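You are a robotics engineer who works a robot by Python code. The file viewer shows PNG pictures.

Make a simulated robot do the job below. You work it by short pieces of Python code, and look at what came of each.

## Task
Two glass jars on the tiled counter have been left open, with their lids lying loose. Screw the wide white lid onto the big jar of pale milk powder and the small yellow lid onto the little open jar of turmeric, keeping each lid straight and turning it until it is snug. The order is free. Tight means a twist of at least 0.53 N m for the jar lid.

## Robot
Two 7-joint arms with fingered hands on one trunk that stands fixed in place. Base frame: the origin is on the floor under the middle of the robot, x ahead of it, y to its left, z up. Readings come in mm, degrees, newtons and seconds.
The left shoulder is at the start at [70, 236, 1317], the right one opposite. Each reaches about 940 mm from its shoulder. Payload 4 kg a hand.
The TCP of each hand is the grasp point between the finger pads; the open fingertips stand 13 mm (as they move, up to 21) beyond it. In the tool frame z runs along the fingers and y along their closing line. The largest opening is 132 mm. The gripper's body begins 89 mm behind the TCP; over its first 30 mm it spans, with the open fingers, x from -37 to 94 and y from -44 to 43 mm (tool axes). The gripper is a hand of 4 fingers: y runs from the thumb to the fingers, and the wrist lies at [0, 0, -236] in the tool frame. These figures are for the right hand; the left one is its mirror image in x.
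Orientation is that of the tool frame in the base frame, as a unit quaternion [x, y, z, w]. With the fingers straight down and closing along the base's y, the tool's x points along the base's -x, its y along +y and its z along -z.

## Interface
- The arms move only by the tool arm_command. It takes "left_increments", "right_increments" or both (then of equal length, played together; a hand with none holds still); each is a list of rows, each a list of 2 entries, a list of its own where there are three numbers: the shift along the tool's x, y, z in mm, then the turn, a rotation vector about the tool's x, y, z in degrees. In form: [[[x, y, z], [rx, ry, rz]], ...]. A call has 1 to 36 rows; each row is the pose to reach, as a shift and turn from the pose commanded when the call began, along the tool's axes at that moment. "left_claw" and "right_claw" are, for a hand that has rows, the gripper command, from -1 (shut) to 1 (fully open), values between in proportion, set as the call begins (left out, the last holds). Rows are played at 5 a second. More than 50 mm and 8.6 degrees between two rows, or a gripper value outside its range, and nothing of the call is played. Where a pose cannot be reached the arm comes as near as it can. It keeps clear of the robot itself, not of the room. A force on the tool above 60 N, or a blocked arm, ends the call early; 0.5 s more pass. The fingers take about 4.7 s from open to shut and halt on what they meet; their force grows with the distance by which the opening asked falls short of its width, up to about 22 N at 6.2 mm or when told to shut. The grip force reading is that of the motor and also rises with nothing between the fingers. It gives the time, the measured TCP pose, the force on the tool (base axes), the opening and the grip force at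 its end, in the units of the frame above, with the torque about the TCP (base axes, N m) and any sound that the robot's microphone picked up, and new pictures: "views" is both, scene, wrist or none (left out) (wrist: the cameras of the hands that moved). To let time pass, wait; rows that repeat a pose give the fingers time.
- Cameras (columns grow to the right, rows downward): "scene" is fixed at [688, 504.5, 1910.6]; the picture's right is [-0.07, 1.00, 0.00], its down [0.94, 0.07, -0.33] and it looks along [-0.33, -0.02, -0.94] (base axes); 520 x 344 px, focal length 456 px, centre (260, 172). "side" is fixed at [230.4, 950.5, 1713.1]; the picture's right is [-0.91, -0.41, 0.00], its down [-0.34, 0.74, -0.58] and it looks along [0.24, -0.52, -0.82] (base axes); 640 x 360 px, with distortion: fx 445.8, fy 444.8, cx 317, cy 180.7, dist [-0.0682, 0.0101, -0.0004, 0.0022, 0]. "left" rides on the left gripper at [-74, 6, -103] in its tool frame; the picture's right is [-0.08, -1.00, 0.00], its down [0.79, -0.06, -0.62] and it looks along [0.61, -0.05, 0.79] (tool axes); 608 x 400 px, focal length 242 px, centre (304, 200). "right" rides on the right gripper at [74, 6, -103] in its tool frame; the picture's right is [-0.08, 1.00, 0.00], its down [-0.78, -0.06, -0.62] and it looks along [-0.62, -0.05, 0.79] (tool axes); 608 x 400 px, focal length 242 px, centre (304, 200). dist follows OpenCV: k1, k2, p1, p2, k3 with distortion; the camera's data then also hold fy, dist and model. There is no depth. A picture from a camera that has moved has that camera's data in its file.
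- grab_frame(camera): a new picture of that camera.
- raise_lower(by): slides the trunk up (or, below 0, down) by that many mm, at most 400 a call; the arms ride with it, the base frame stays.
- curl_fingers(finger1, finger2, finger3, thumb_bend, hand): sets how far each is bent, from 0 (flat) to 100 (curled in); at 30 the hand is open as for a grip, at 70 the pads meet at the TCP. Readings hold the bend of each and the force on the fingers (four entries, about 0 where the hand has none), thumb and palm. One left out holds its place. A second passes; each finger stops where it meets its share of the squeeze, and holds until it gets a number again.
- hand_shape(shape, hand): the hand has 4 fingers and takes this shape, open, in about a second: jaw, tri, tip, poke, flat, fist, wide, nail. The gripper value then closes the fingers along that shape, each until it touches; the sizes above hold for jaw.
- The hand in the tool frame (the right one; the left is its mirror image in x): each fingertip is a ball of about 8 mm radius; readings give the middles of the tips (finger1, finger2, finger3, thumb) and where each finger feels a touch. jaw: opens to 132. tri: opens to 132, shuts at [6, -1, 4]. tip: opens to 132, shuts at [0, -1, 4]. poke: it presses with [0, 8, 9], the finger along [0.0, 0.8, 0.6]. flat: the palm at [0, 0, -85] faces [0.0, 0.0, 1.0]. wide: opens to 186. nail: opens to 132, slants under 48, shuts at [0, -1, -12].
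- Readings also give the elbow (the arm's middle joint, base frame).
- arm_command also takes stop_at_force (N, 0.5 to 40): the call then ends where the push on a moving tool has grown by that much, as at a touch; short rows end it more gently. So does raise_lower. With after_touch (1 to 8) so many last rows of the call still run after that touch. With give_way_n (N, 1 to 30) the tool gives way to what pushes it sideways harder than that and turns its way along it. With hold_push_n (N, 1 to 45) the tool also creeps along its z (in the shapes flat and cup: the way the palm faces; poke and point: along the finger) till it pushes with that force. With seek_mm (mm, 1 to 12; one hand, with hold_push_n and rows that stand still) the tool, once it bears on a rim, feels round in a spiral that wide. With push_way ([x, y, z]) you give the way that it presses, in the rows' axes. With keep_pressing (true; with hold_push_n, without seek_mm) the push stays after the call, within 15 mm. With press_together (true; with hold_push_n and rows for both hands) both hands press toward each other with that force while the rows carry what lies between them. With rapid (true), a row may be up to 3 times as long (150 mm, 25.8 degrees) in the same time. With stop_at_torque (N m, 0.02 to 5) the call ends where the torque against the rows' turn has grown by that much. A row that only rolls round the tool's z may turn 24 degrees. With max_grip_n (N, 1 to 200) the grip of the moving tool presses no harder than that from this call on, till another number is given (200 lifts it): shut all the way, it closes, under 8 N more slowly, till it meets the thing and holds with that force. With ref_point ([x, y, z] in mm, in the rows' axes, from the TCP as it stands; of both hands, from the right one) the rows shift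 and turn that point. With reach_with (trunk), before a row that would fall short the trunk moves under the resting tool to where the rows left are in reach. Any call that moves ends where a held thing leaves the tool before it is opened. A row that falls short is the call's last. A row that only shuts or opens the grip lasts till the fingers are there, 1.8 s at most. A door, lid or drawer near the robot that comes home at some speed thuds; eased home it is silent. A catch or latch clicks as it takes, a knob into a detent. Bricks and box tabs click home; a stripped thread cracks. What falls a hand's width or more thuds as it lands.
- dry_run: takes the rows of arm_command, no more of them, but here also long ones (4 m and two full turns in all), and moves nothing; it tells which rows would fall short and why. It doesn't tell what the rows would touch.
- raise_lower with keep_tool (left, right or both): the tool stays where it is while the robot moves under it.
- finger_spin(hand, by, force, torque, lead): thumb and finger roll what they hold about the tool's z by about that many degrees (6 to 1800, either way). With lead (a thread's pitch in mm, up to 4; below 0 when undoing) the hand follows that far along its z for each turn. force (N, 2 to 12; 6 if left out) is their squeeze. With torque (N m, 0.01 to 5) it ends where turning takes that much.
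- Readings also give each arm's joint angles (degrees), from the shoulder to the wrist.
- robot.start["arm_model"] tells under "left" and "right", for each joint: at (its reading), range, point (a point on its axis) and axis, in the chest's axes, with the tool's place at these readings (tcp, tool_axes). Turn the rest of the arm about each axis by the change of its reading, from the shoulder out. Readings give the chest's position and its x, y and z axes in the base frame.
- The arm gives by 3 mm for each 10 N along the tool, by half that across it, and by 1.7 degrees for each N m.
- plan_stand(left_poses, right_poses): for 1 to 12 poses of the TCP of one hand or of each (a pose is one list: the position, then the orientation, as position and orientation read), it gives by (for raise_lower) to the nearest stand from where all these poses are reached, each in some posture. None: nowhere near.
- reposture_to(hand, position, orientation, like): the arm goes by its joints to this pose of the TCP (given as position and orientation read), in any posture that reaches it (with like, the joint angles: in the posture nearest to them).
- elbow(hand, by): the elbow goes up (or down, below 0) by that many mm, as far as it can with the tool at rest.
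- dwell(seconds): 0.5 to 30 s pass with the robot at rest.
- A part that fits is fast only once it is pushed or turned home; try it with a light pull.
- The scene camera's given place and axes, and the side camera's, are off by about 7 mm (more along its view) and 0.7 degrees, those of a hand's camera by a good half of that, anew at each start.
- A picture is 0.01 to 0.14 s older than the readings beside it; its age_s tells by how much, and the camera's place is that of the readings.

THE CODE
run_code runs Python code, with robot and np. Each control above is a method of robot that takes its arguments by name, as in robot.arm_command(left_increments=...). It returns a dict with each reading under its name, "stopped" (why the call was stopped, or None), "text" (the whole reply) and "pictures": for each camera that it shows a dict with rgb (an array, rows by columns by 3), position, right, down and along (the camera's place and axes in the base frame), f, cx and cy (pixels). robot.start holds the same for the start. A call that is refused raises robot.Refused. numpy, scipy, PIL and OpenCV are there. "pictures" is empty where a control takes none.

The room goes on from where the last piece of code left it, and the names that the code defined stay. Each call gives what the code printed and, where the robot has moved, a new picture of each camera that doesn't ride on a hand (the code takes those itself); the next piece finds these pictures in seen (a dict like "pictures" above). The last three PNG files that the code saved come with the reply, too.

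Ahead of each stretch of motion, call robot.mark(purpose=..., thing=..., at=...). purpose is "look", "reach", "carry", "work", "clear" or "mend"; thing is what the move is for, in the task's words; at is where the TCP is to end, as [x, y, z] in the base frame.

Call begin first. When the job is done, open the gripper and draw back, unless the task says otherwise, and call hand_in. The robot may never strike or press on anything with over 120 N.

Request:
begin()

```text
The code runs in /workdir/runs/start0.
t: 0.0
left_position: [168.3, 528.8, 1193.2]
left_orientation: [0.0, 1.0, 0.0, 0.0]
left_wrist_force: [1.1, -0.4, -0.4]
left_moment: [-0.02, -0.03, 0.0]
left_grip_width: 132.0
left_grasp_force: 0.2
left_shape: jaw
left_bend: [30.0, 30.0, 30.0, 30.0]
left_finger forces: [0.0, 0.0, 0.0, 0.0, 0.0, 0.1]
left_fingertips: [[-23.7, 73.8, 5.3], [-0.2, 73.8, 5.2], [22.7, 73.7, 5.4], [-0.1, -76.8, 3.8]]
left_joint angles: [149.4, -2.6, 84.2, 134.7, 43.0, 42.4, -154.5]
left_elbow: [241.7, 250.3, 1617.5]
right_position: [485.7, 5.3, 1137.2]
right_orientation: [0.0, 1.0, 0.0, 0.0]
right_wrist_force: [0.8, 0.6, -0.3]
right_moment: [-0.03, -0.02, -0.02]
right_grip_width: 132.1
right_grasp_force: 0.0
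right_shape: jaw
right_bend: [30.0, 30.0, 30.0, 30.0]
right_finger forces: [0.1, 0.0, 0.0, 0.0, 0.0, 0.0]
right_fingertips: [[23.7, 73.6, 4.4], [0.1, 73.8, 5.0], [-22.4, 73.8, 4.8], [0.4, -75.0, 3.4]]
right_joint angles: [115.2, 10.4, -98.3, 96.2, -83.7, 24.1, 85.4]
right_elbow: [386.1, -268.2, 1462.6]
trunk travel left (down, up): [-797.0, 143.0]
chest position: [3.8, 1.3, 1315.9]
chest axes: [[1.0, 0.0002, -0.0028], [-0.0002, 1.0, -0.0011], [0.0028, 0.0011, 1.0]]
at 0 s; pictures: scene, side
```

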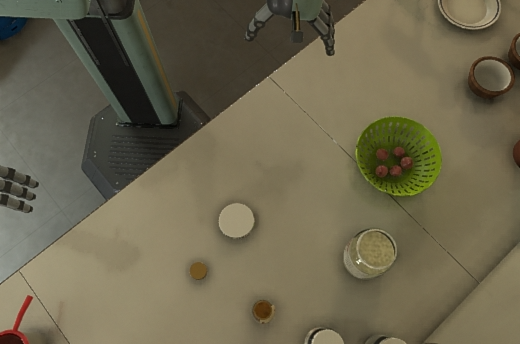

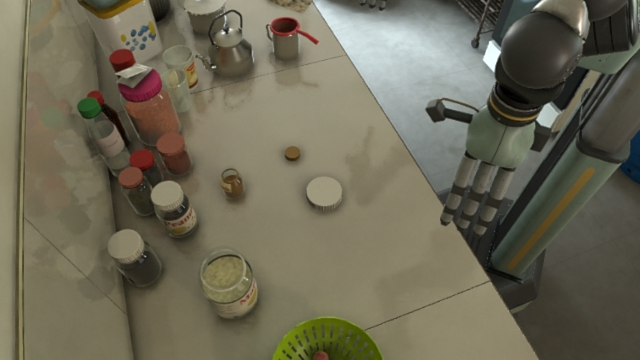

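```python
import numpy as np, cv2, json
from PIL import Image
s=robot.start
print(s.keys())
for k,v in s.items():
    if k not in('pictures','text'): print(k,v)
for c,p in s['pictures'].items():
    print(c,{k:v for k,v in p.items() if k!='rgb'})
pics={}
for c in ['scene','side','left','right']:
    r=robot.grab_frame(camera=c)
    p=r['pictures'][c]; pics[c]=p
    print(c,{k:v for k,v in p.items() if k!='rgb'})
def save(p,name,scale=2,box=None):
    im=Image.fromarray(p['rgb'] if isinstance(p,dict) else p)
    if box: im=im.crop(box)
    im=im.resize((int(im.width*scale),int(im.height*scale)),Image.BICUBIC)
    im.save(name)
save(pics['left'],'left.png',2);save(pics['right'],'right.png',2);save(pics['scene'],'scene.png',3)
```

```text
dict_keys(['stopped', 'text', 't', 'left_position', 'left_orientation', 'left_wrist_force', 'left_moment', 'left_grip_width', 'left_grasp_force', 'left_shape', 'left_bend', 'left_finger forces', 'left_fingertips', 'left_joint angles', 'left_elbow', 'right_position', 'right_orientation', 'right_wrist_force', 'right_moment', 'right_grip_width', 'right_grasp_force', 'right_shape', 'right_bend', 'right_finger forces', 'right_fingertips', 'right_joint angles', 'right_elbow', 'trunk travel left (down, up)', 'chest position', 'chest axes', 'pictures', 'arm_model'])
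stopped None
t 0.0
left_position [168.3, 528.8, 1193.2]
left_orientation [0.0, 1.0, 0.0, 0.0]
left_wrist_force [1.1, -0.4, -0.4]
left_moment [-0.02, -0.03, 0.0]
left_grip_width 132.0
left_grasp_force 0.2
left_shape jaw
left_bend [30.0, 30.0, 30.0, 30.0]
left_finger forces [0.0, 0.0, 0.0, 0.0, 0.0, 0.1]
left_fingertips [[-23.7, 73.8, 5.3], [-0.2, 73.8, 5.2], [22.7, 73.7, 5.4], [-0.1, -76.8, 3.8]]
left_joint angles [149.4, -2.6, 84.2, 134.7, 43.0, 42.4, -154.5]
left_elbow [241.7, 250.3, 1617.5]
right_position [485.7, 5.3, 1137.2]
right_orientation [0.0, 1.0, 0.0, 0.0]
right_wrist_force [0.8, 0.6, -0.3]
right_moment [-0.03, -0.02, -0.02]
right_grip_width 132.1
right_grasp_force 0.0
right_shape jaw
right_bend [30.0, 30.0, 30.0, 30.0]
right_finger forces [0.1, 0.0, 0.0, 0.0, 0.0, 0.0]
right_fingertips [[23.7, 73.6, 4.4], [0.1, 73.8, 5.0], [-22.4, 73.8, 4.8], [0.4, -75.0, 3.4]]
right_joint angles [115.2, 10.4, -98.3, 96.2, -83.7, 24.1, 85.4]
right_elbow [386.1, -268.2, 1462.6]
trunk travel left (down, up) [-797.0, 143.0]
chest position [3.8, 1.3, 1315.9]
chest axes [[1.0, 0.0002, -0.0028], [-0.0002, 1.0, -0.0011], [0.0028, 0.0011, 1.0]]
arm_model {'left': {'at': [149.42, -2.59, 84.21, 134.67, 43.0, 42.38, -154.55], 'range': [[-66.0, 170.0], [-23.0, 147.0], [-147.0, 147.0], [2.0, 144.0], [-84.0, 84.0], [-115.0, 115.0], [-172.0, 172.0]], 'point': [[66.2, 160.8, 0.7], [66.2, 234.0, 0.7], [119.0, 229.2, 90.5], [239.9, 249.1, 302.8], [137.4, 477.2, 172.5], [160.4, 525.0, 114.7], [160.7, 525.1, 59.7]], 'axis': [[0.0, -1.0, -0.0011], [-0.8623, -0.0006, 0.5063], [-0.5058, 0.0462, -0.8614], [-0.8603, -0.1013, 0.4997], [-0.3146, -0.6657, -0.6766], [-0.9028, 0.43, -0.0033], [-0.0045, -0.0018, 1.0]], 'slides': [False, False, False, False, False, False, False], 'tcp': [161.5, 525.4, -121.6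], 'tool_axes': [[-1.0, 0.0003, -0.0045], [0.0003, 1.0, 0.0018], [0.0045, 0.0018, -1.0]]}, 'right': {'at': [115.19, 10.36, -98.28, 96.24, -83.69, 24.12, 85.41], 'range': [[-66.0, 170.0], [-23.0, 147.0], [-147.0, 147.0], [2.0, 144.0], [-84.0, 84.0], [-115.0, 115.0], [-172.0, 172.0]], 'point': [[66.2, -163.8, 0.3], [66.2, -237.0, 0.2], [158.9, -255.8, 44.1], [382.0, -269.1, 144.8], [445.4, 5.2, 130.2], [477.7, 2.8, 58.8], [478.0, 2.8, 3.8]], 'axis': [[0.0, -1.0, -0.0011], [0.4282, 0.001, -0.9037], [0.8889, -0.1804, 0.4211], [-0.4004, 0.1406, 0.9055], [0.9078, -0.0735, 0.4128], [0.0799, 0.9968, 0.0019], [0.0048, 0.0015, -1.0]], 'slides': [False, False, False, False, False, False, False], 'tcp': [478.9, 3.1, -177.6], 'tool_axes': [[-1.0, -0.0002, -0.0048], [-0.0002, 1.0, 0.0015], [0.0048, 0.0015, -1.0]]}}
scene {'position': array([ 688. ,  504.5, 1910.6]), 'right': array([-0.0691,  0.9976,  0.    ]), 'down': array([ 0.9415,  0.0652, -0.3306]), 'along': array([-0.3298, -0.0228, -0.9438]), 'f': 455.6, 'cx': 260.0, 'cy': 172.0, 'age_s': 0.027}
right {'position': array([ 411.2,   12.2, 1239.1]), 'right': array([ 7.66e-02,  9.97e-01, -2.00e-04]), 'down': array([ 0.7855, -0.0602,  0.616 ]), 'along': array([ 0.6141, -0.0473, -0.7878]), 'f': 241.5, 'cx': 304.0, 'cy': 200.0, 'age_s': 0.042}
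left {'position': array([ 242.4,  533.4, 1295.9]), 'right': array([ 7.73e-02, -9.97e-01, -2.00e-04]), 'down': array([-0.7838, -0.0609,  0.6181]), 'along': array([-0.6162, -0.0476, -0.7861]), 'f': 241.5, 'cx': 304.0, 'cy': 200.0, 'age_s': 0.015}
side {'position': array([ 230.4,  950.5, 1713.1]), 'right': array([-0.9099, -0.4147,  0.    ]), 'down': array([-0.3388,  0.7433, -0.5769]), 'along': array([ 0.2393, -0.5249, -0.8168]), 'f': 445.8, 'cx': 317.0, 'cy': 180.7, 'fy': 444.8, 'dist': array([-0.0682,  0.0101, -0.0004,  0.0022,  0.    ]), 'model': 'radial', 'age_s': 0.039}
scene {'position': array([ 688. ,  504.5, 1910.6]), 'right': array([-0.0691,  0.9976,  0.    ]), 'down': array([ 0.9415,  0.0652, -0.3306]), 'along': array([-0.3298, -0.0228, -0.9438]), 'f': 455.6, 'cx': 260.0, 'cy': 172.0, 'age_s': 0.027}
side {'position': array([ 230.4,  950.5, 1713.1]), 'right': array([-0.9099, -0.4147,  0.    ]), 'down': array([-0.3388,  0.7433, -0.5769]), 'along': array([ 0.2393, -0.5249, -0.8168]), 'f': 445.8, 'cx': 317.0, 'cy': 180.7, 'fy': 444.8, 'dist': array([-0.0682,  0.0101, -0.0004,  0.0022,  0.    ]), 'model': 'radial', 'age_s': 0.039}
left {'position': array([ 242.4,  533.4, 1295.9]), 'right': array([ 7.73e-02, -9.97e-01, -2.00e-04]), 'down': array([-0.7838, -0.0609,  0.6181]), 'along': array([-0.6162, -0.0476, -0.7861]), 'f': 241.5, 'cx': 304.0, 'cy': 200.0, 'age_s': 0.015}
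right {'position': array([ 411.2,   12.2, 1239.1]), 'right': array([ 7.66e-02,  9.97e-01, -2.00e-04]), 'down': array([ 0.7855, -0.0602,  0.616 ]), 'along': array([ 0.6141, -0.0473, -0.7878]), 'f': 241.5, 'cx': 304.0, 'cy': 200.0, 'age_s': 0.042}
at 0 s; pictures: left.png, right.png, scene.png
```

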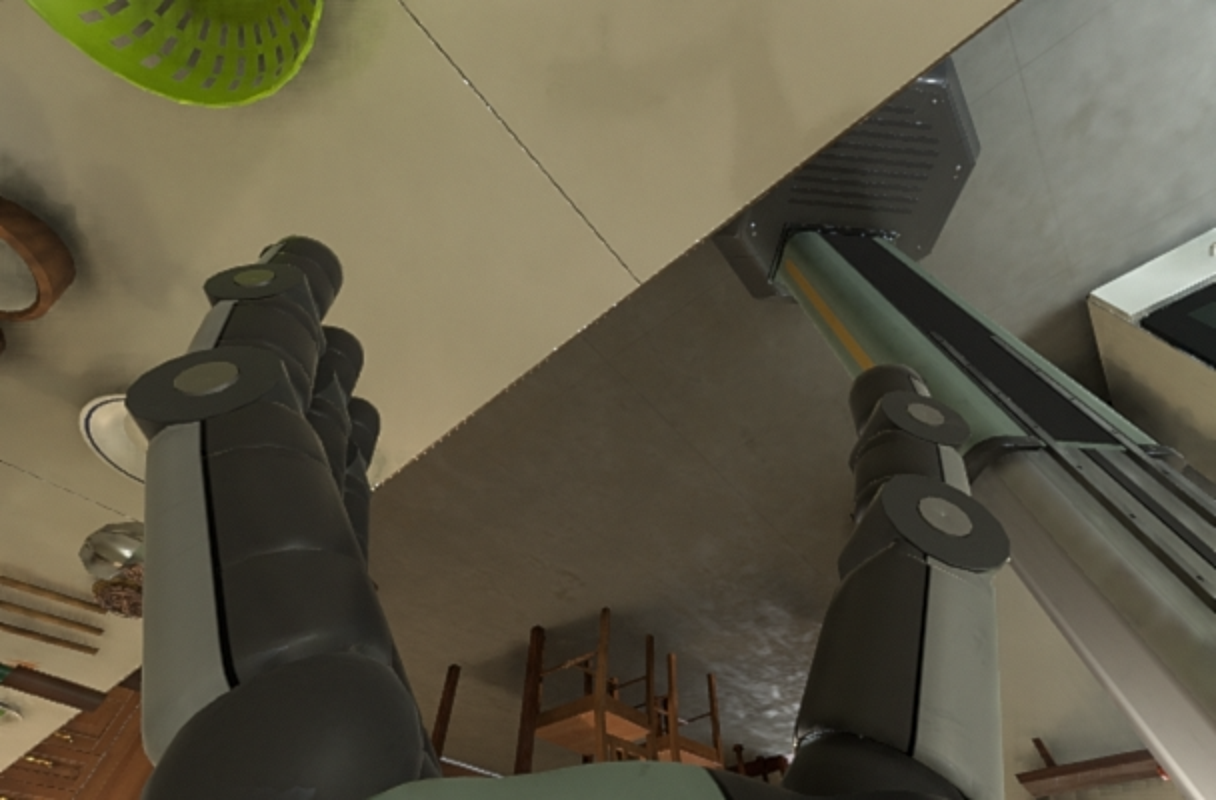

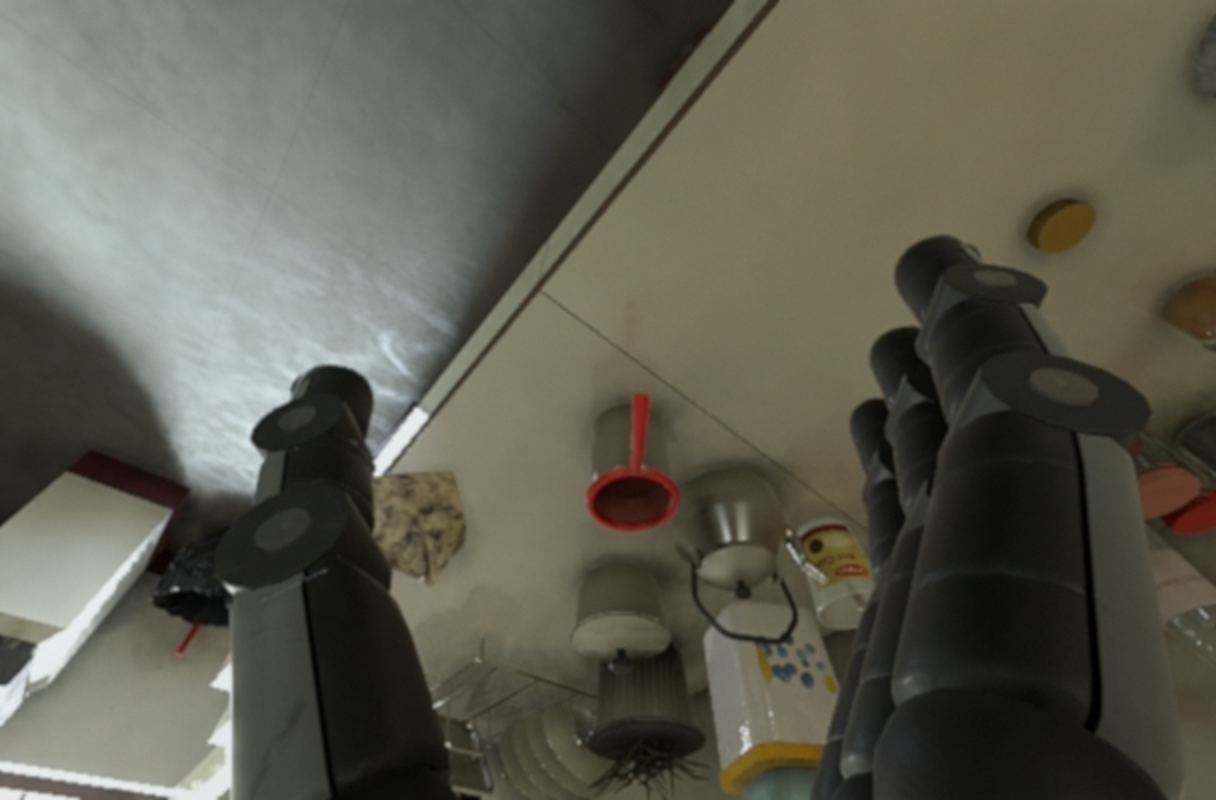

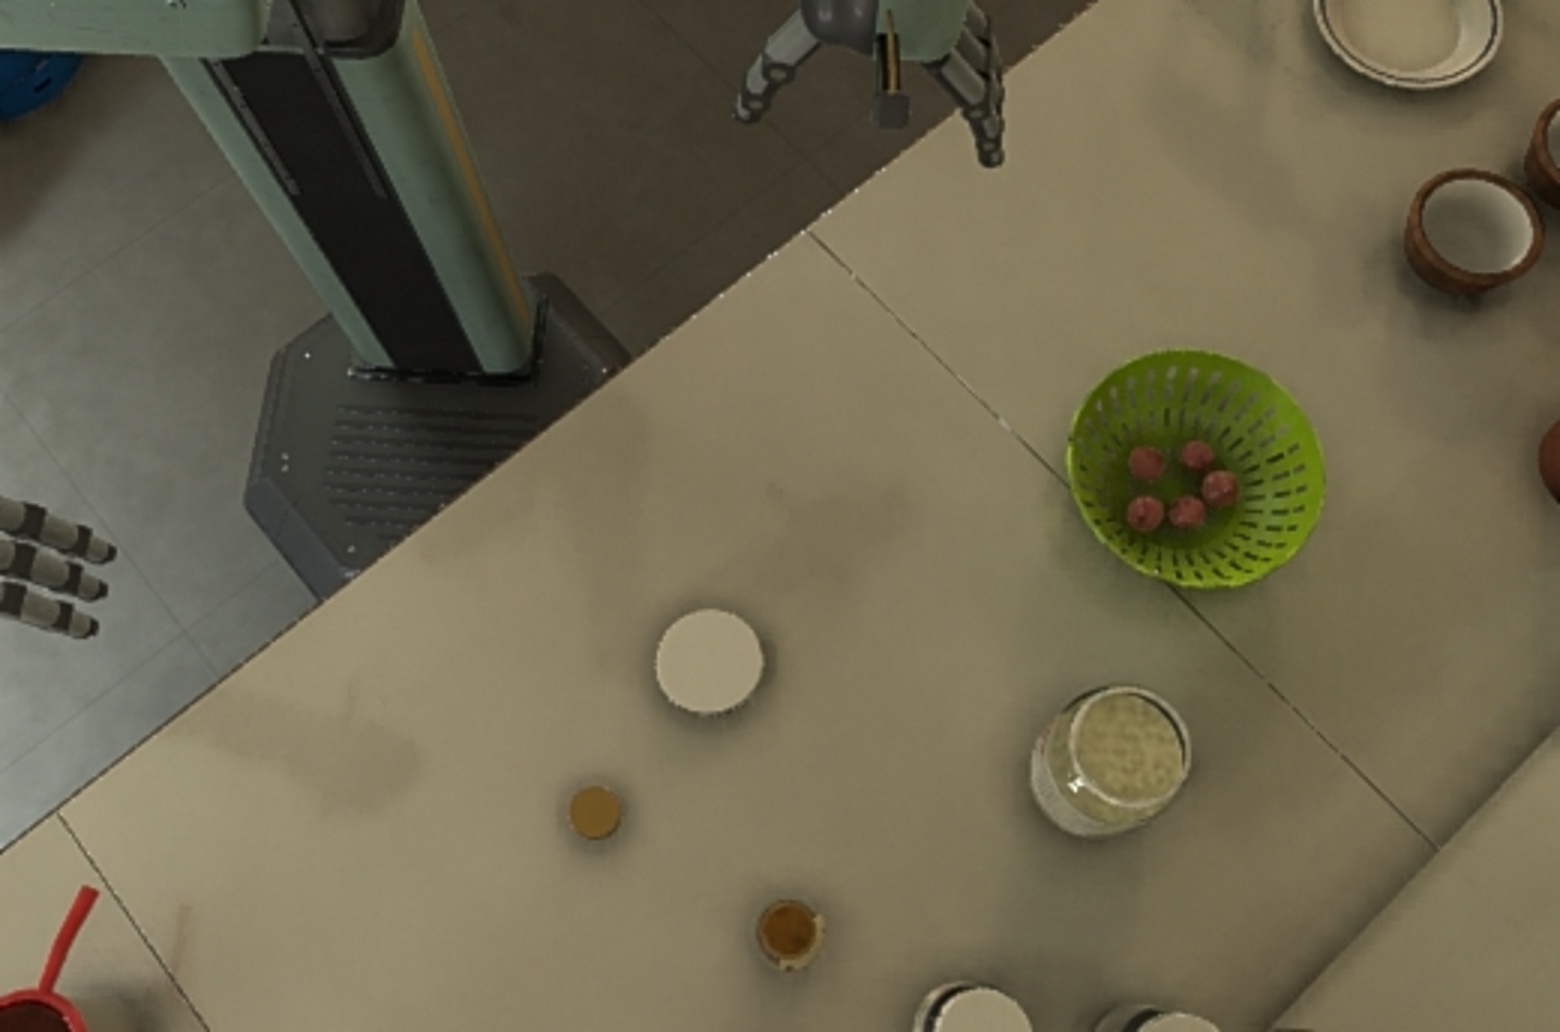

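```python
def avg(c,n=6):
    fr=[robot.grab_frame(camera=c)['pictures'][c] for i in range(n)]
    p=dict(fr[-1]); p['rgb']=np.mean([f['rgb'].astype(float) for f in fr],0).round().astype(np.uint8); return p
for c in ['scene','side','right','left']: pics[c]=avg(c,8)
def crop(p,name,box,scale=8,step=10,marks=None,gain=1.0):
    a=np.clip(p['rgb'].astype(float)*gain,0,255).astype(np.uint8)
    x0,y0,x1,y1=box
    a=cv2.resize(a[y0:y1,x0:x1],None,fx=scale,fy=scale,interpolation=cv2.INTER_CUBIC)
    a=np.ascontiguousarray(a)
    for x in range((x0//step+1)*step,x1,step):
        X=int((x-x0+.5)*scale); cv2.line(a,(X,0),(X,8),(0,255,255),1); cv2.putText(a,str(x),(X-12,20),0,.4,(0,255,255),1)
    for y in range((y0//step+1)*step,y1,step):
        Y=int((y-y0+.5)*scale); cv2.line(a,(0,Y),(8,Y),(0,255,255),1); cv2.putText(a,str(y),(10,Y+4),0,.4,(0,255,255),1)
    if marks:
        for pts,col in marks:
            for u,v in np.atleast_2d(pts):
                cv2.circle(a,(int((u-x0+.5)*scale),int((v-y0+.5)*scale)),1,col,-1)
    if name: Image.fromarray(a).save(name)
    return a
crop(pics['scene'],'a.png',(170,180,420,344),6,gain=1.3)
crop(pics['side'],'b.png',(150,125,360,335),6,gain=1.3)
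save(pics['side'],'c.png',2.4)
```

```text
at 0 s; pictures: a.png, b.png, c.png
```

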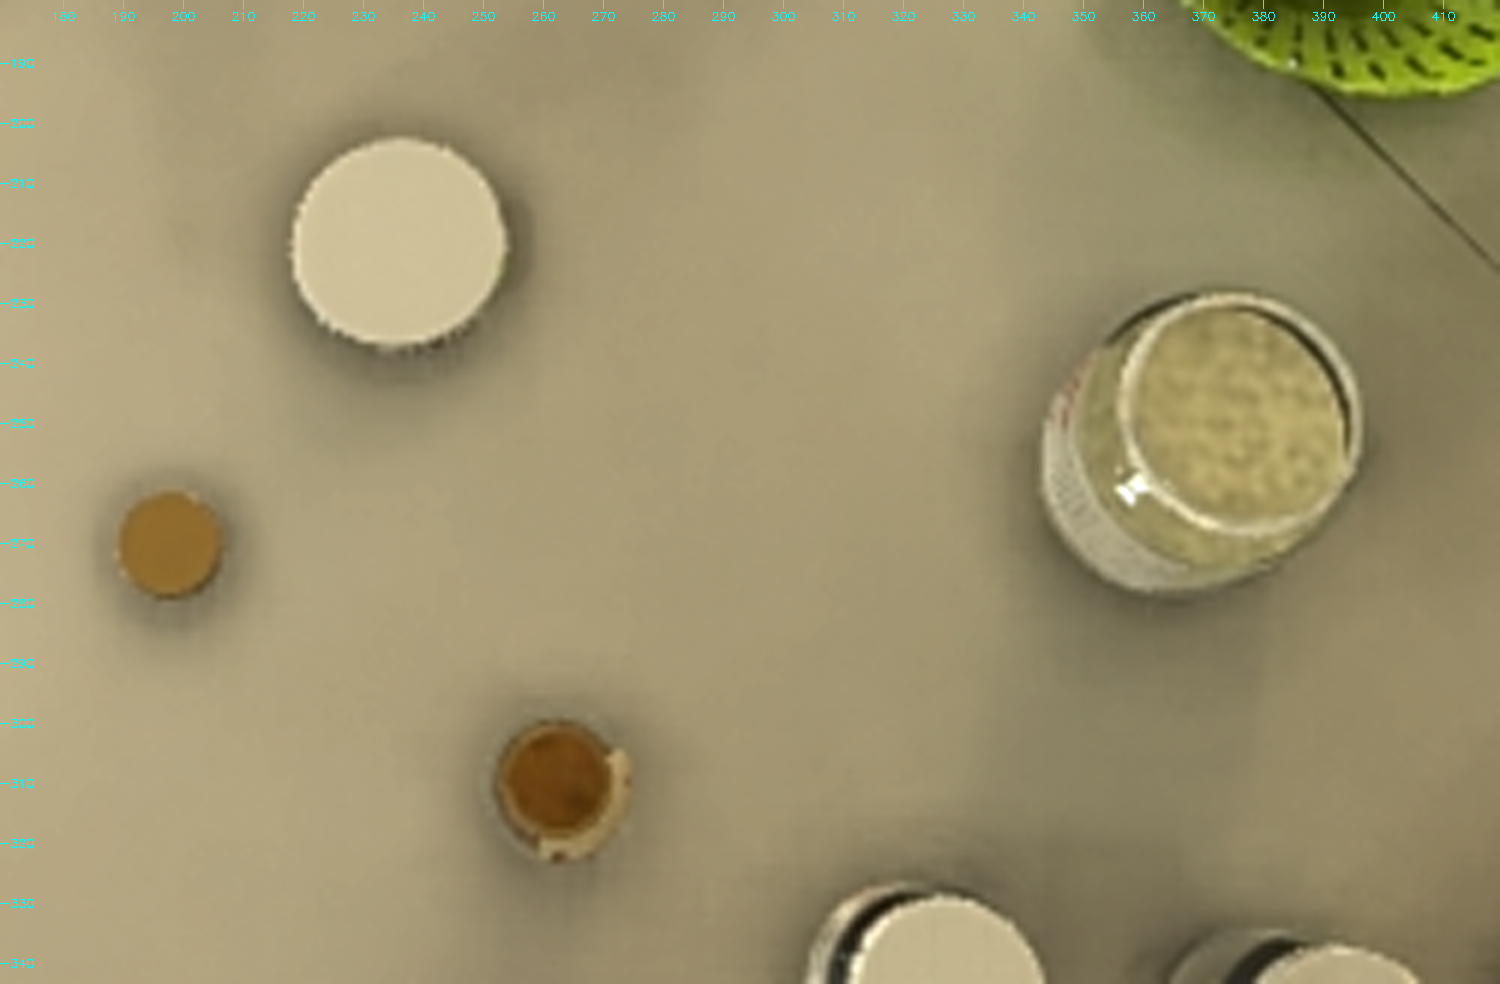

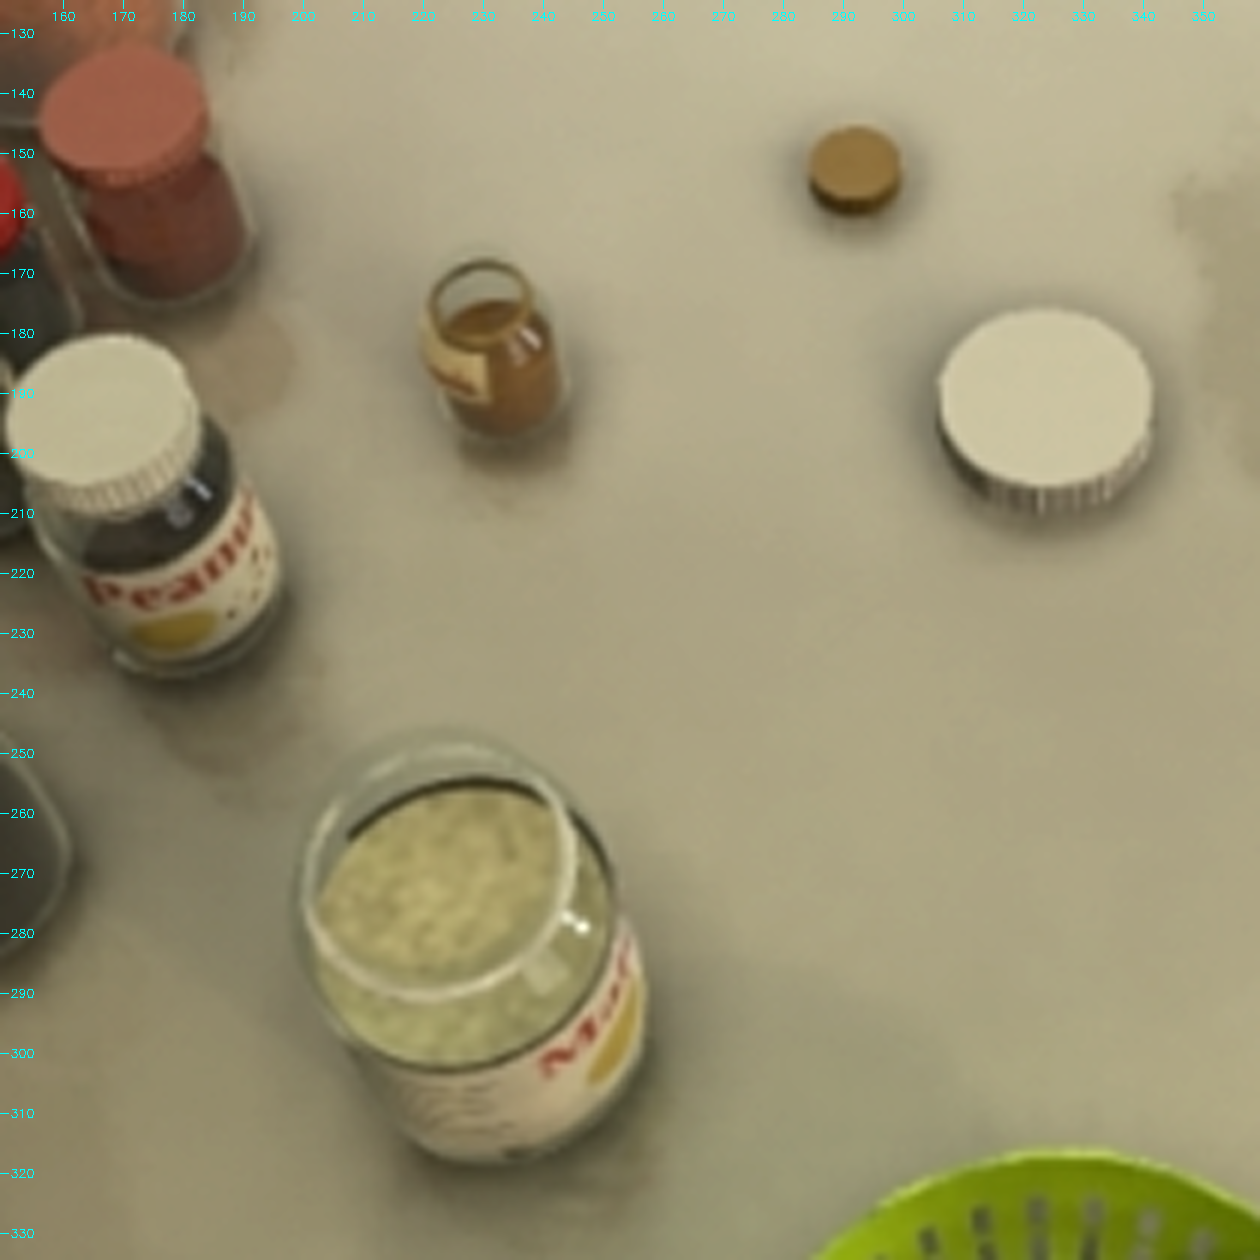

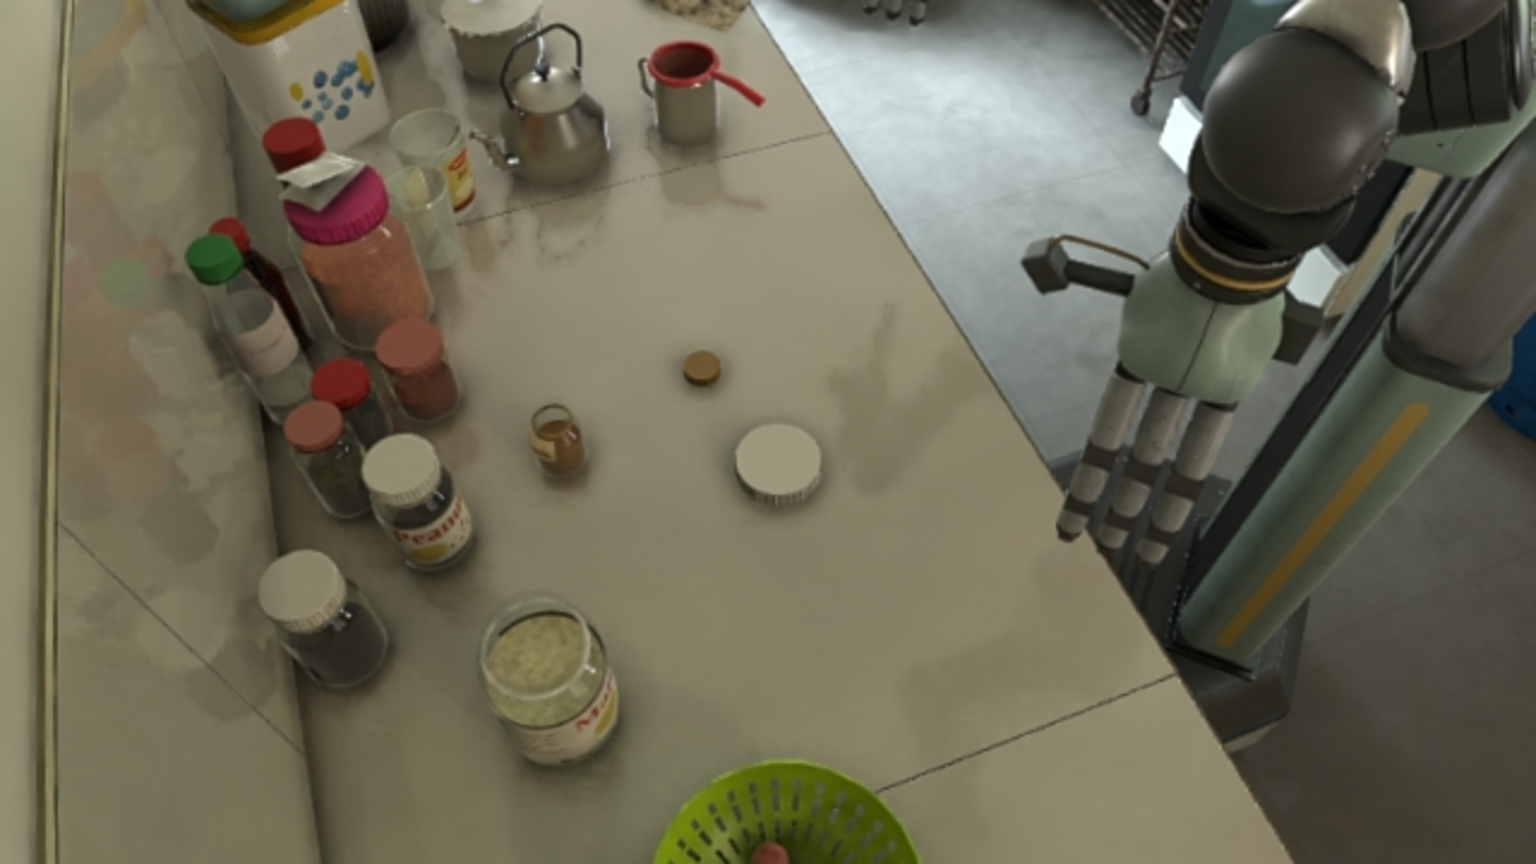

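```python
from scipy.spatial.transform import Rotation as Ro
from scipy.optimize import least_squares
def KD(p):
    K=np.array([[p['f'],0,p['cx']-.5],[0,p.get('fy',p['f']),p['cy']-.5],[0,0,1.]])
    return K,np.array(p.get('dist',np.zeros(5)),float)
def CR(p): return np.array([p['right'],p['down'],p['along']],float)
def ray(p,u,v):
    K,D=KD(p); x=cv2.undistortPoints(np.array([[[u,v]]],float),K,D)[0,0]
    d=CR(p).T@np.array([x[0],x[1],1]); return np.array(p['position'],float),d/np.linalg.norm(d)
def proj(p,X):
    X=np.atleast_2d(X); K,D=KD(p); Y=(X-p['position'])@CR(p).T
    return cv2.projectPoints(Y.reshape(-1,1,3),np.zeros(3),np.zeros(3),K,D)[0][:,0]
def tri(obs):
    A=np.zeros((3,3));b=np.zeros(3);rs=[ray(*o) for o in obs]
    for o,d in rs:
        M=np.eye(3)-np.outer(d,d);A+=M;b+=M@o
    X=np.linalg.solve(A,b); return X.round(1),[round(np.linalg.norm(np.cross(X-o,d)),1) for o,d in rs]
def onz(p,u,v,z):
    o,d=ray(p,u,v); return o+d*(z-o[2])/d[2]
np.set_printoptions(suppress=True,precision=2,linewidth=160)
S,D_,Rr,Ll=pics['scene'],pics['side'],pics['right'],pics['left']
print('white',tri([(S,236,219.7),(D_,323.7,190.7)]))
print('yellow',tri([(S,197.8,270),(D_,292,151.7)]),tri([(S,197.8,270),(D_,292,151.7),(Rr,532,113)]))
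print('big rim',tri([(S,376,248.3),(D_,222.7,269.5)]))
print('small rim',tri([(S,262.2,309),(D_,229.5,175)]))
print('seam edge',tri([(S,805/3-.5,232/3-.5),(D_,1174/2.4-.5,675/2.4-.5)]),tri([(S,805/3-.5,232/3-.5),(D_,1174/2.4-.5,675/2.4-.5),(Ll,319.5,141)]))
print('seam edge2',tri([(S,58/3-.5,813/3-.5),(D_,831/2.4-.5,131/2.4-.5)]),tri([(S,58/3-.5,813/3-.5),(D_,831/2.4-.5,131/2.4-.5),(Rr,270,145)]))
print('seam wall',tri([(S,1438/3-.5,850/3-.5),(D_,1174/2.4-.5,675/2.4-.5)]))
print('peanut lid',tri([(S,326.5,345),(D_,166,193)]))
crop(pics['right'],'a.png',(480,0,608,200),6,gain=1.5)
crop(pics['side'],'b.png',(210,140,310,210),14,gain=1.3,step=5)
crop(pics['scene'],'c.png',(180,250,290,335),12,gain=1.3,step=5)
```

```text
white (array([448.6, 433.2, 877.2]), [np.float64(0.2), np.float64(0.2)])
yellow (array([567.5, 356.4, 869.5]), [np.float64(0.9), np.float64(0.9)]) (array([566.1, 354.8, 864.1]), [np.float64(2.1), np.float64(3.2), np.float64(3.9)])
big rim (array([513.3, 728.4, 988.4]), [np.float64(0.7), np.float64(0.7)])
small rim (array([644. , 507. , 918.6]), [np.float64(0.2), np.float64(0.2)])
seam edge (array([ 54.9, 483.3, 856.8]), [np.float64(1.1), np.float64(1.1)]) (array([ 53.2, 485.5, 861. ]), [np.float64(3.8), np.float64(3.4), np.float64(6.4)])
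seam edge2 (array([594.6, -53.7, 854.3]), [np.float64(1.5), np.float64(1.5)]) (array([594.2, -59.6, 847.2]), [np.float64(3.0), np.float64(3.1), np.float64(2.8)])
seam wall (array([ 393.8,  778.1, 1390.2]), [np.float64(225.4), np.float64(225.4)])
peanut lid (array([703.9, 633.4, 982.1]), [np.float64(0.3), np.float64(0.3)])
at 0 s; pictures: a.png, b.png, c.png
```

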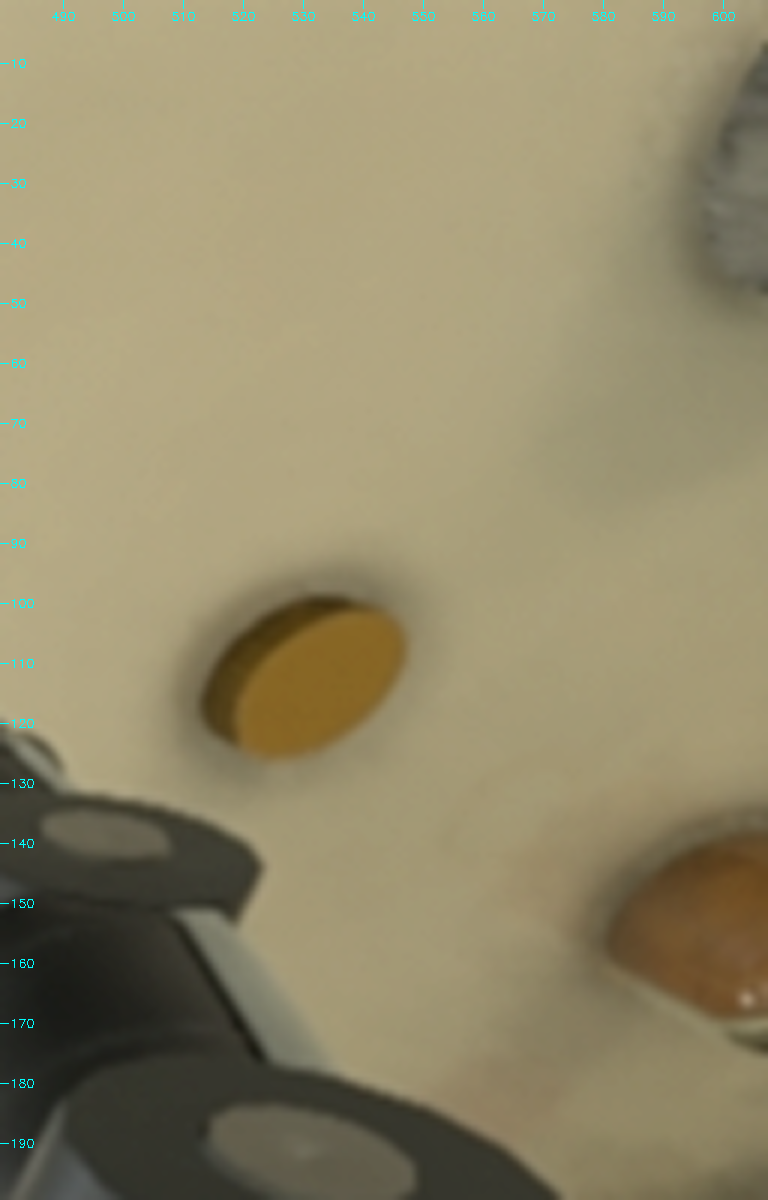

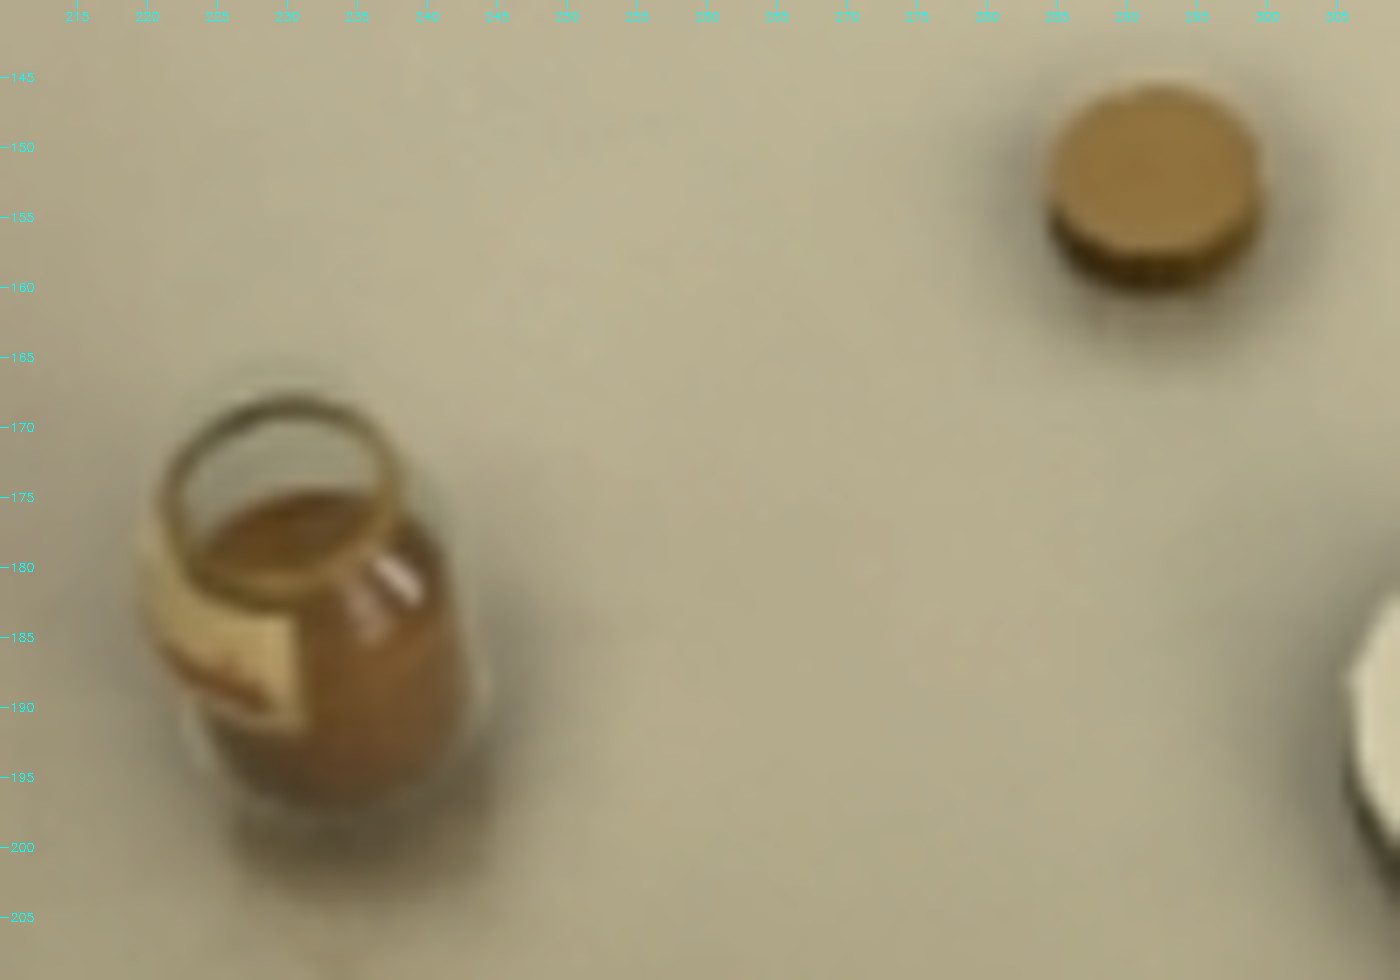

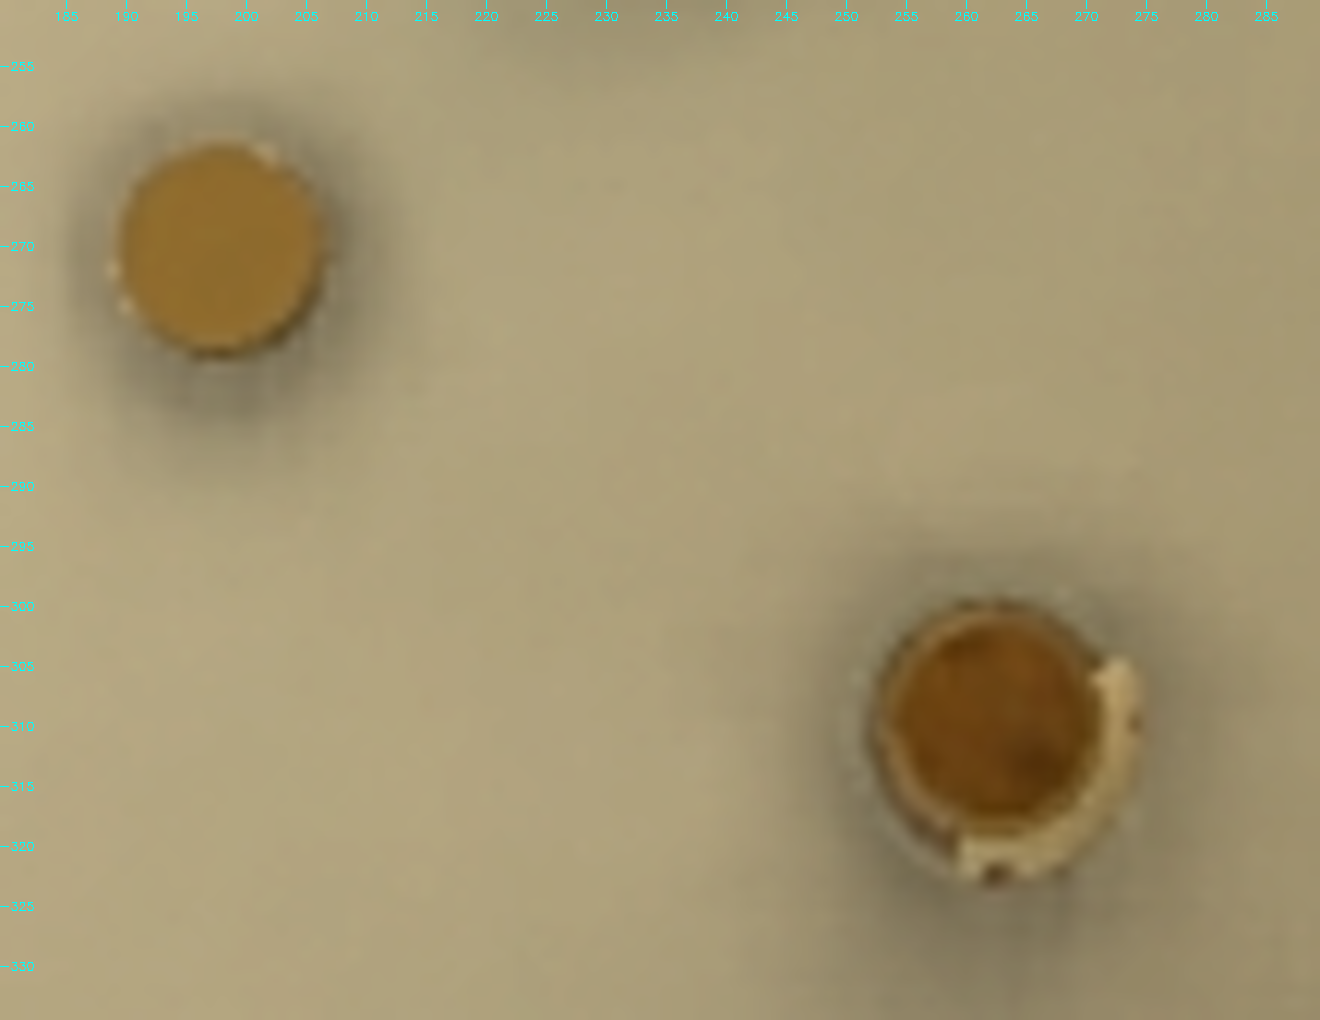

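```python
AM=robot.start['arm_model']
CH0=np.array(robot.start['chest position']); CA=np.array(robot.start['chest axes']).T
def fk(hand,q,chz=None,allp=False):
    m=AM[hand]; T=np.eye(4); pts=[]
    for i in range(7):
        a=np.array(m['axis'][i]);a=a/np.linalg.norm(a);p=np.array(m['point'][i])
        pts.append(T[:3,:3]@p+T[:3,3])
        R=Ro.from_rotvec(a*np.radians(q[i]-m['at'][i])).as_matrix()
        M=np.eye(4);M[:3,:3]=R;M[:3,3]=p-R@p;T=T@M
    P=T[:3,:3]@np.array(m['tcp'])+T[:3,3];R=T[:3,:3]@np.array(m['tool_axes']).T
    ch=CH0.copy()
    if chz is not None: ch[2]=chz
    if allp: return CA@P+ch,CA@R,np.array(pts)@CA.T+ch
    return CA@P+ch,CA@R
for h in['left','right']:
    q=np.array(AM[h]['at']);P,R,pts=fk(h,q,allp=True);print(h,P,pts)
    for e in [2,10,20,30,40,50,60]:
        q[3]=e;P,R,pts=fk(h,q,allp=True);print(e,np.linalg.norm(pts[5]-pts[1]).round(1),end='; ')
    print()
def Rdown(yaw): return Ro.from_euler('z',yaw,degrees=True)*Ro.from_quat([0,1,0,0])
def pose(p,R): return [float(x) for x in p]+[float(x) for x in R.as_quat()]
for name,p in [('big',[513,728,988]),('big-20',[500,713,988]),('big-40',[486,698,988]),('small',[644,507,918]),('white',[449,433,870]),('yellow',[567,356,868])]:
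    for yaw in [0,90]:
        try:
            r=robot.plan_stand(left_poses=[pose(p,Rdown(yaw))]);print(name,yaw,r['text'])
        except Exception as e: print(name,e)
```

```text
left [ 164.85  526.6  1193.27] [[  69.97  162.11 1316.24]
 [  69.96  235.31 1316.16]
 [ 123.01  230.62 1405.81]
 [ 244.5   250.78 1617.75]
 [ 141.59  478.72 1487.49]
 [ 164.42  526.46 1429.57]
 [ 164.56  526.5  1374.57]]
2 688.1; 10 689.9; 20 687.6; 30 680.0; 40 667.3; 50 649.6; 60 626.9; 
right [ 482.2     4.3  1136.96] [[  70.03 -162.49 1316.19]
 [  70.05 -235.69 1316.18]
 [ 162.87 -254.42 1359.84]
 [ 386.26 -267.56 1459.93]
 [ 449.56    6.73 1444.85]
 [ 481.66    4.26 1373.36]
 [ 481.81    4.2  1318.36]]
2 642.0; 10 644.0; 20 642.3; 30 635.8; 40 624.5; 50 608.7; 60 588.3; 
big 0 by: -100.0
big 90 by: -100.0
big-20 0 by: -100.0
big-20 90 by: -100.0
big-40 0 by: -100.0
big-40 90 by: -100.0
small 0 by: -100.0
small 90 by: -100.0
white 0 by: 0.0
white 90 by: 0.0
yellow 0 by: 0.0
yellow 90 by: 0.0
at 0 s; pictures: scene, side
```

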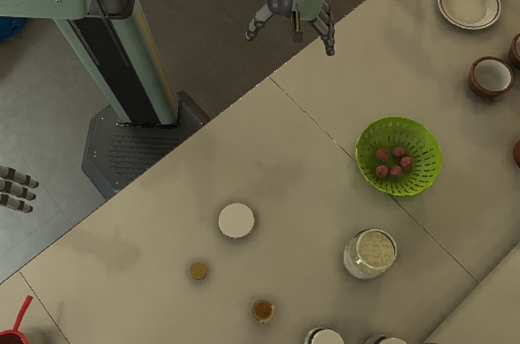

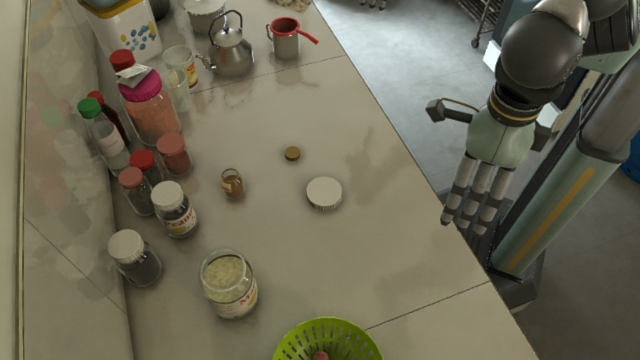

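```python
def circ(c,r,n=72):
    a=np.linspace(0,2*np.pi,n,endpoint=False);return np.array(c,float)+np.c_[r*np.cos(a),r*np.sin(a),0*a]
Z0=856
mod=[([448.6,433.2,877.2],41.5),([448.6,433.2,Z0],41.5),([567.5,356.4,869.5],19.5),([567.5,356.4,Z0],19.5),([513.3,728.4,988.4],41),([513.3,728.4,Z0+5],49),([513.3,728.4,950],49),([644,507,918.6],19.5),([644,507,Z0+3],25),([644,507,900],25)]
def mk(p,mod): return [(proj(p,circ(c,r)),(255,0,0) if i%2 else (0,0,255)) for i,(c,r) in enumerate(mod)]
crop(S,'a.png',(170,180,420,344),6,gain=1.3,marks=mk(S,mod))
crop(D_,'b.png',(180,125,360,335),6,gain=1.3,marks=mk(D_,mod))
print('basket',onz(S,399,156,930),onz(S,356,156,930),onz(S,399,196,930))
print('wall',onz(S,479,283,Z0),onz(S,425,340,Z0),onz(D_,108,170,Z0))
print('pink jar',onz(D_,177,165,Z0),onz(D_,170,143,950))
print('dark jar',onz(D_,140,268,Z0),onz(D_,125,245,980))
print('tall jar',onz(D_,158,125,Z0))
print('mug',onz(D_,286,50,Z0),'handle',tri([(S,29.5,296),(D_,316.5,41.5)]))
print(robot.dry_run(left_increments=[[[-280,-95,200],[0,0,0]]]))
```

```text
basket [285.28 799.39 930.  ] [292.14 700.38 930.  ] [381.73 796.32 930.  ]
wall [551.45 992.1  856.  ] [681.38 864.29 856.  ] [956.48 582.82 856.  ]
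pink jar [809.25 499.28 856.  ] [796.6 503.5 950. ]
dark jar [724.55 758.48 856.  ] [707.18 760.76 980.  ]
tall jar [931.87 410.63 856.  ]
mug [762.9    2.93 856.  ] handle (array([652.5,  25.7, 937.3]), [np.float64(0.2), np.float64(0.2)])
{'stopped': None, 'text': 'every row is in reach\nleft fingertips at the last pose, as now bent (base frame): [[470.0, 506.0, 989.0], [447.0, 506.0, 989.0], [424.0, 506.0, 989.0], [447.0, 356.0, 990.0]]', 'every row is in reach': '', 'left fingertips at the last pose, as now bent (base frame)': [[470.0, 506.0, 989.0], [447.0, 506.0, 989.0], [424.0, 506.0, 989.0], [447.0, 356.0, 990.0]], 'pictures': {}}
at 0 s; pictures: scene, side, a.png, b.png
```

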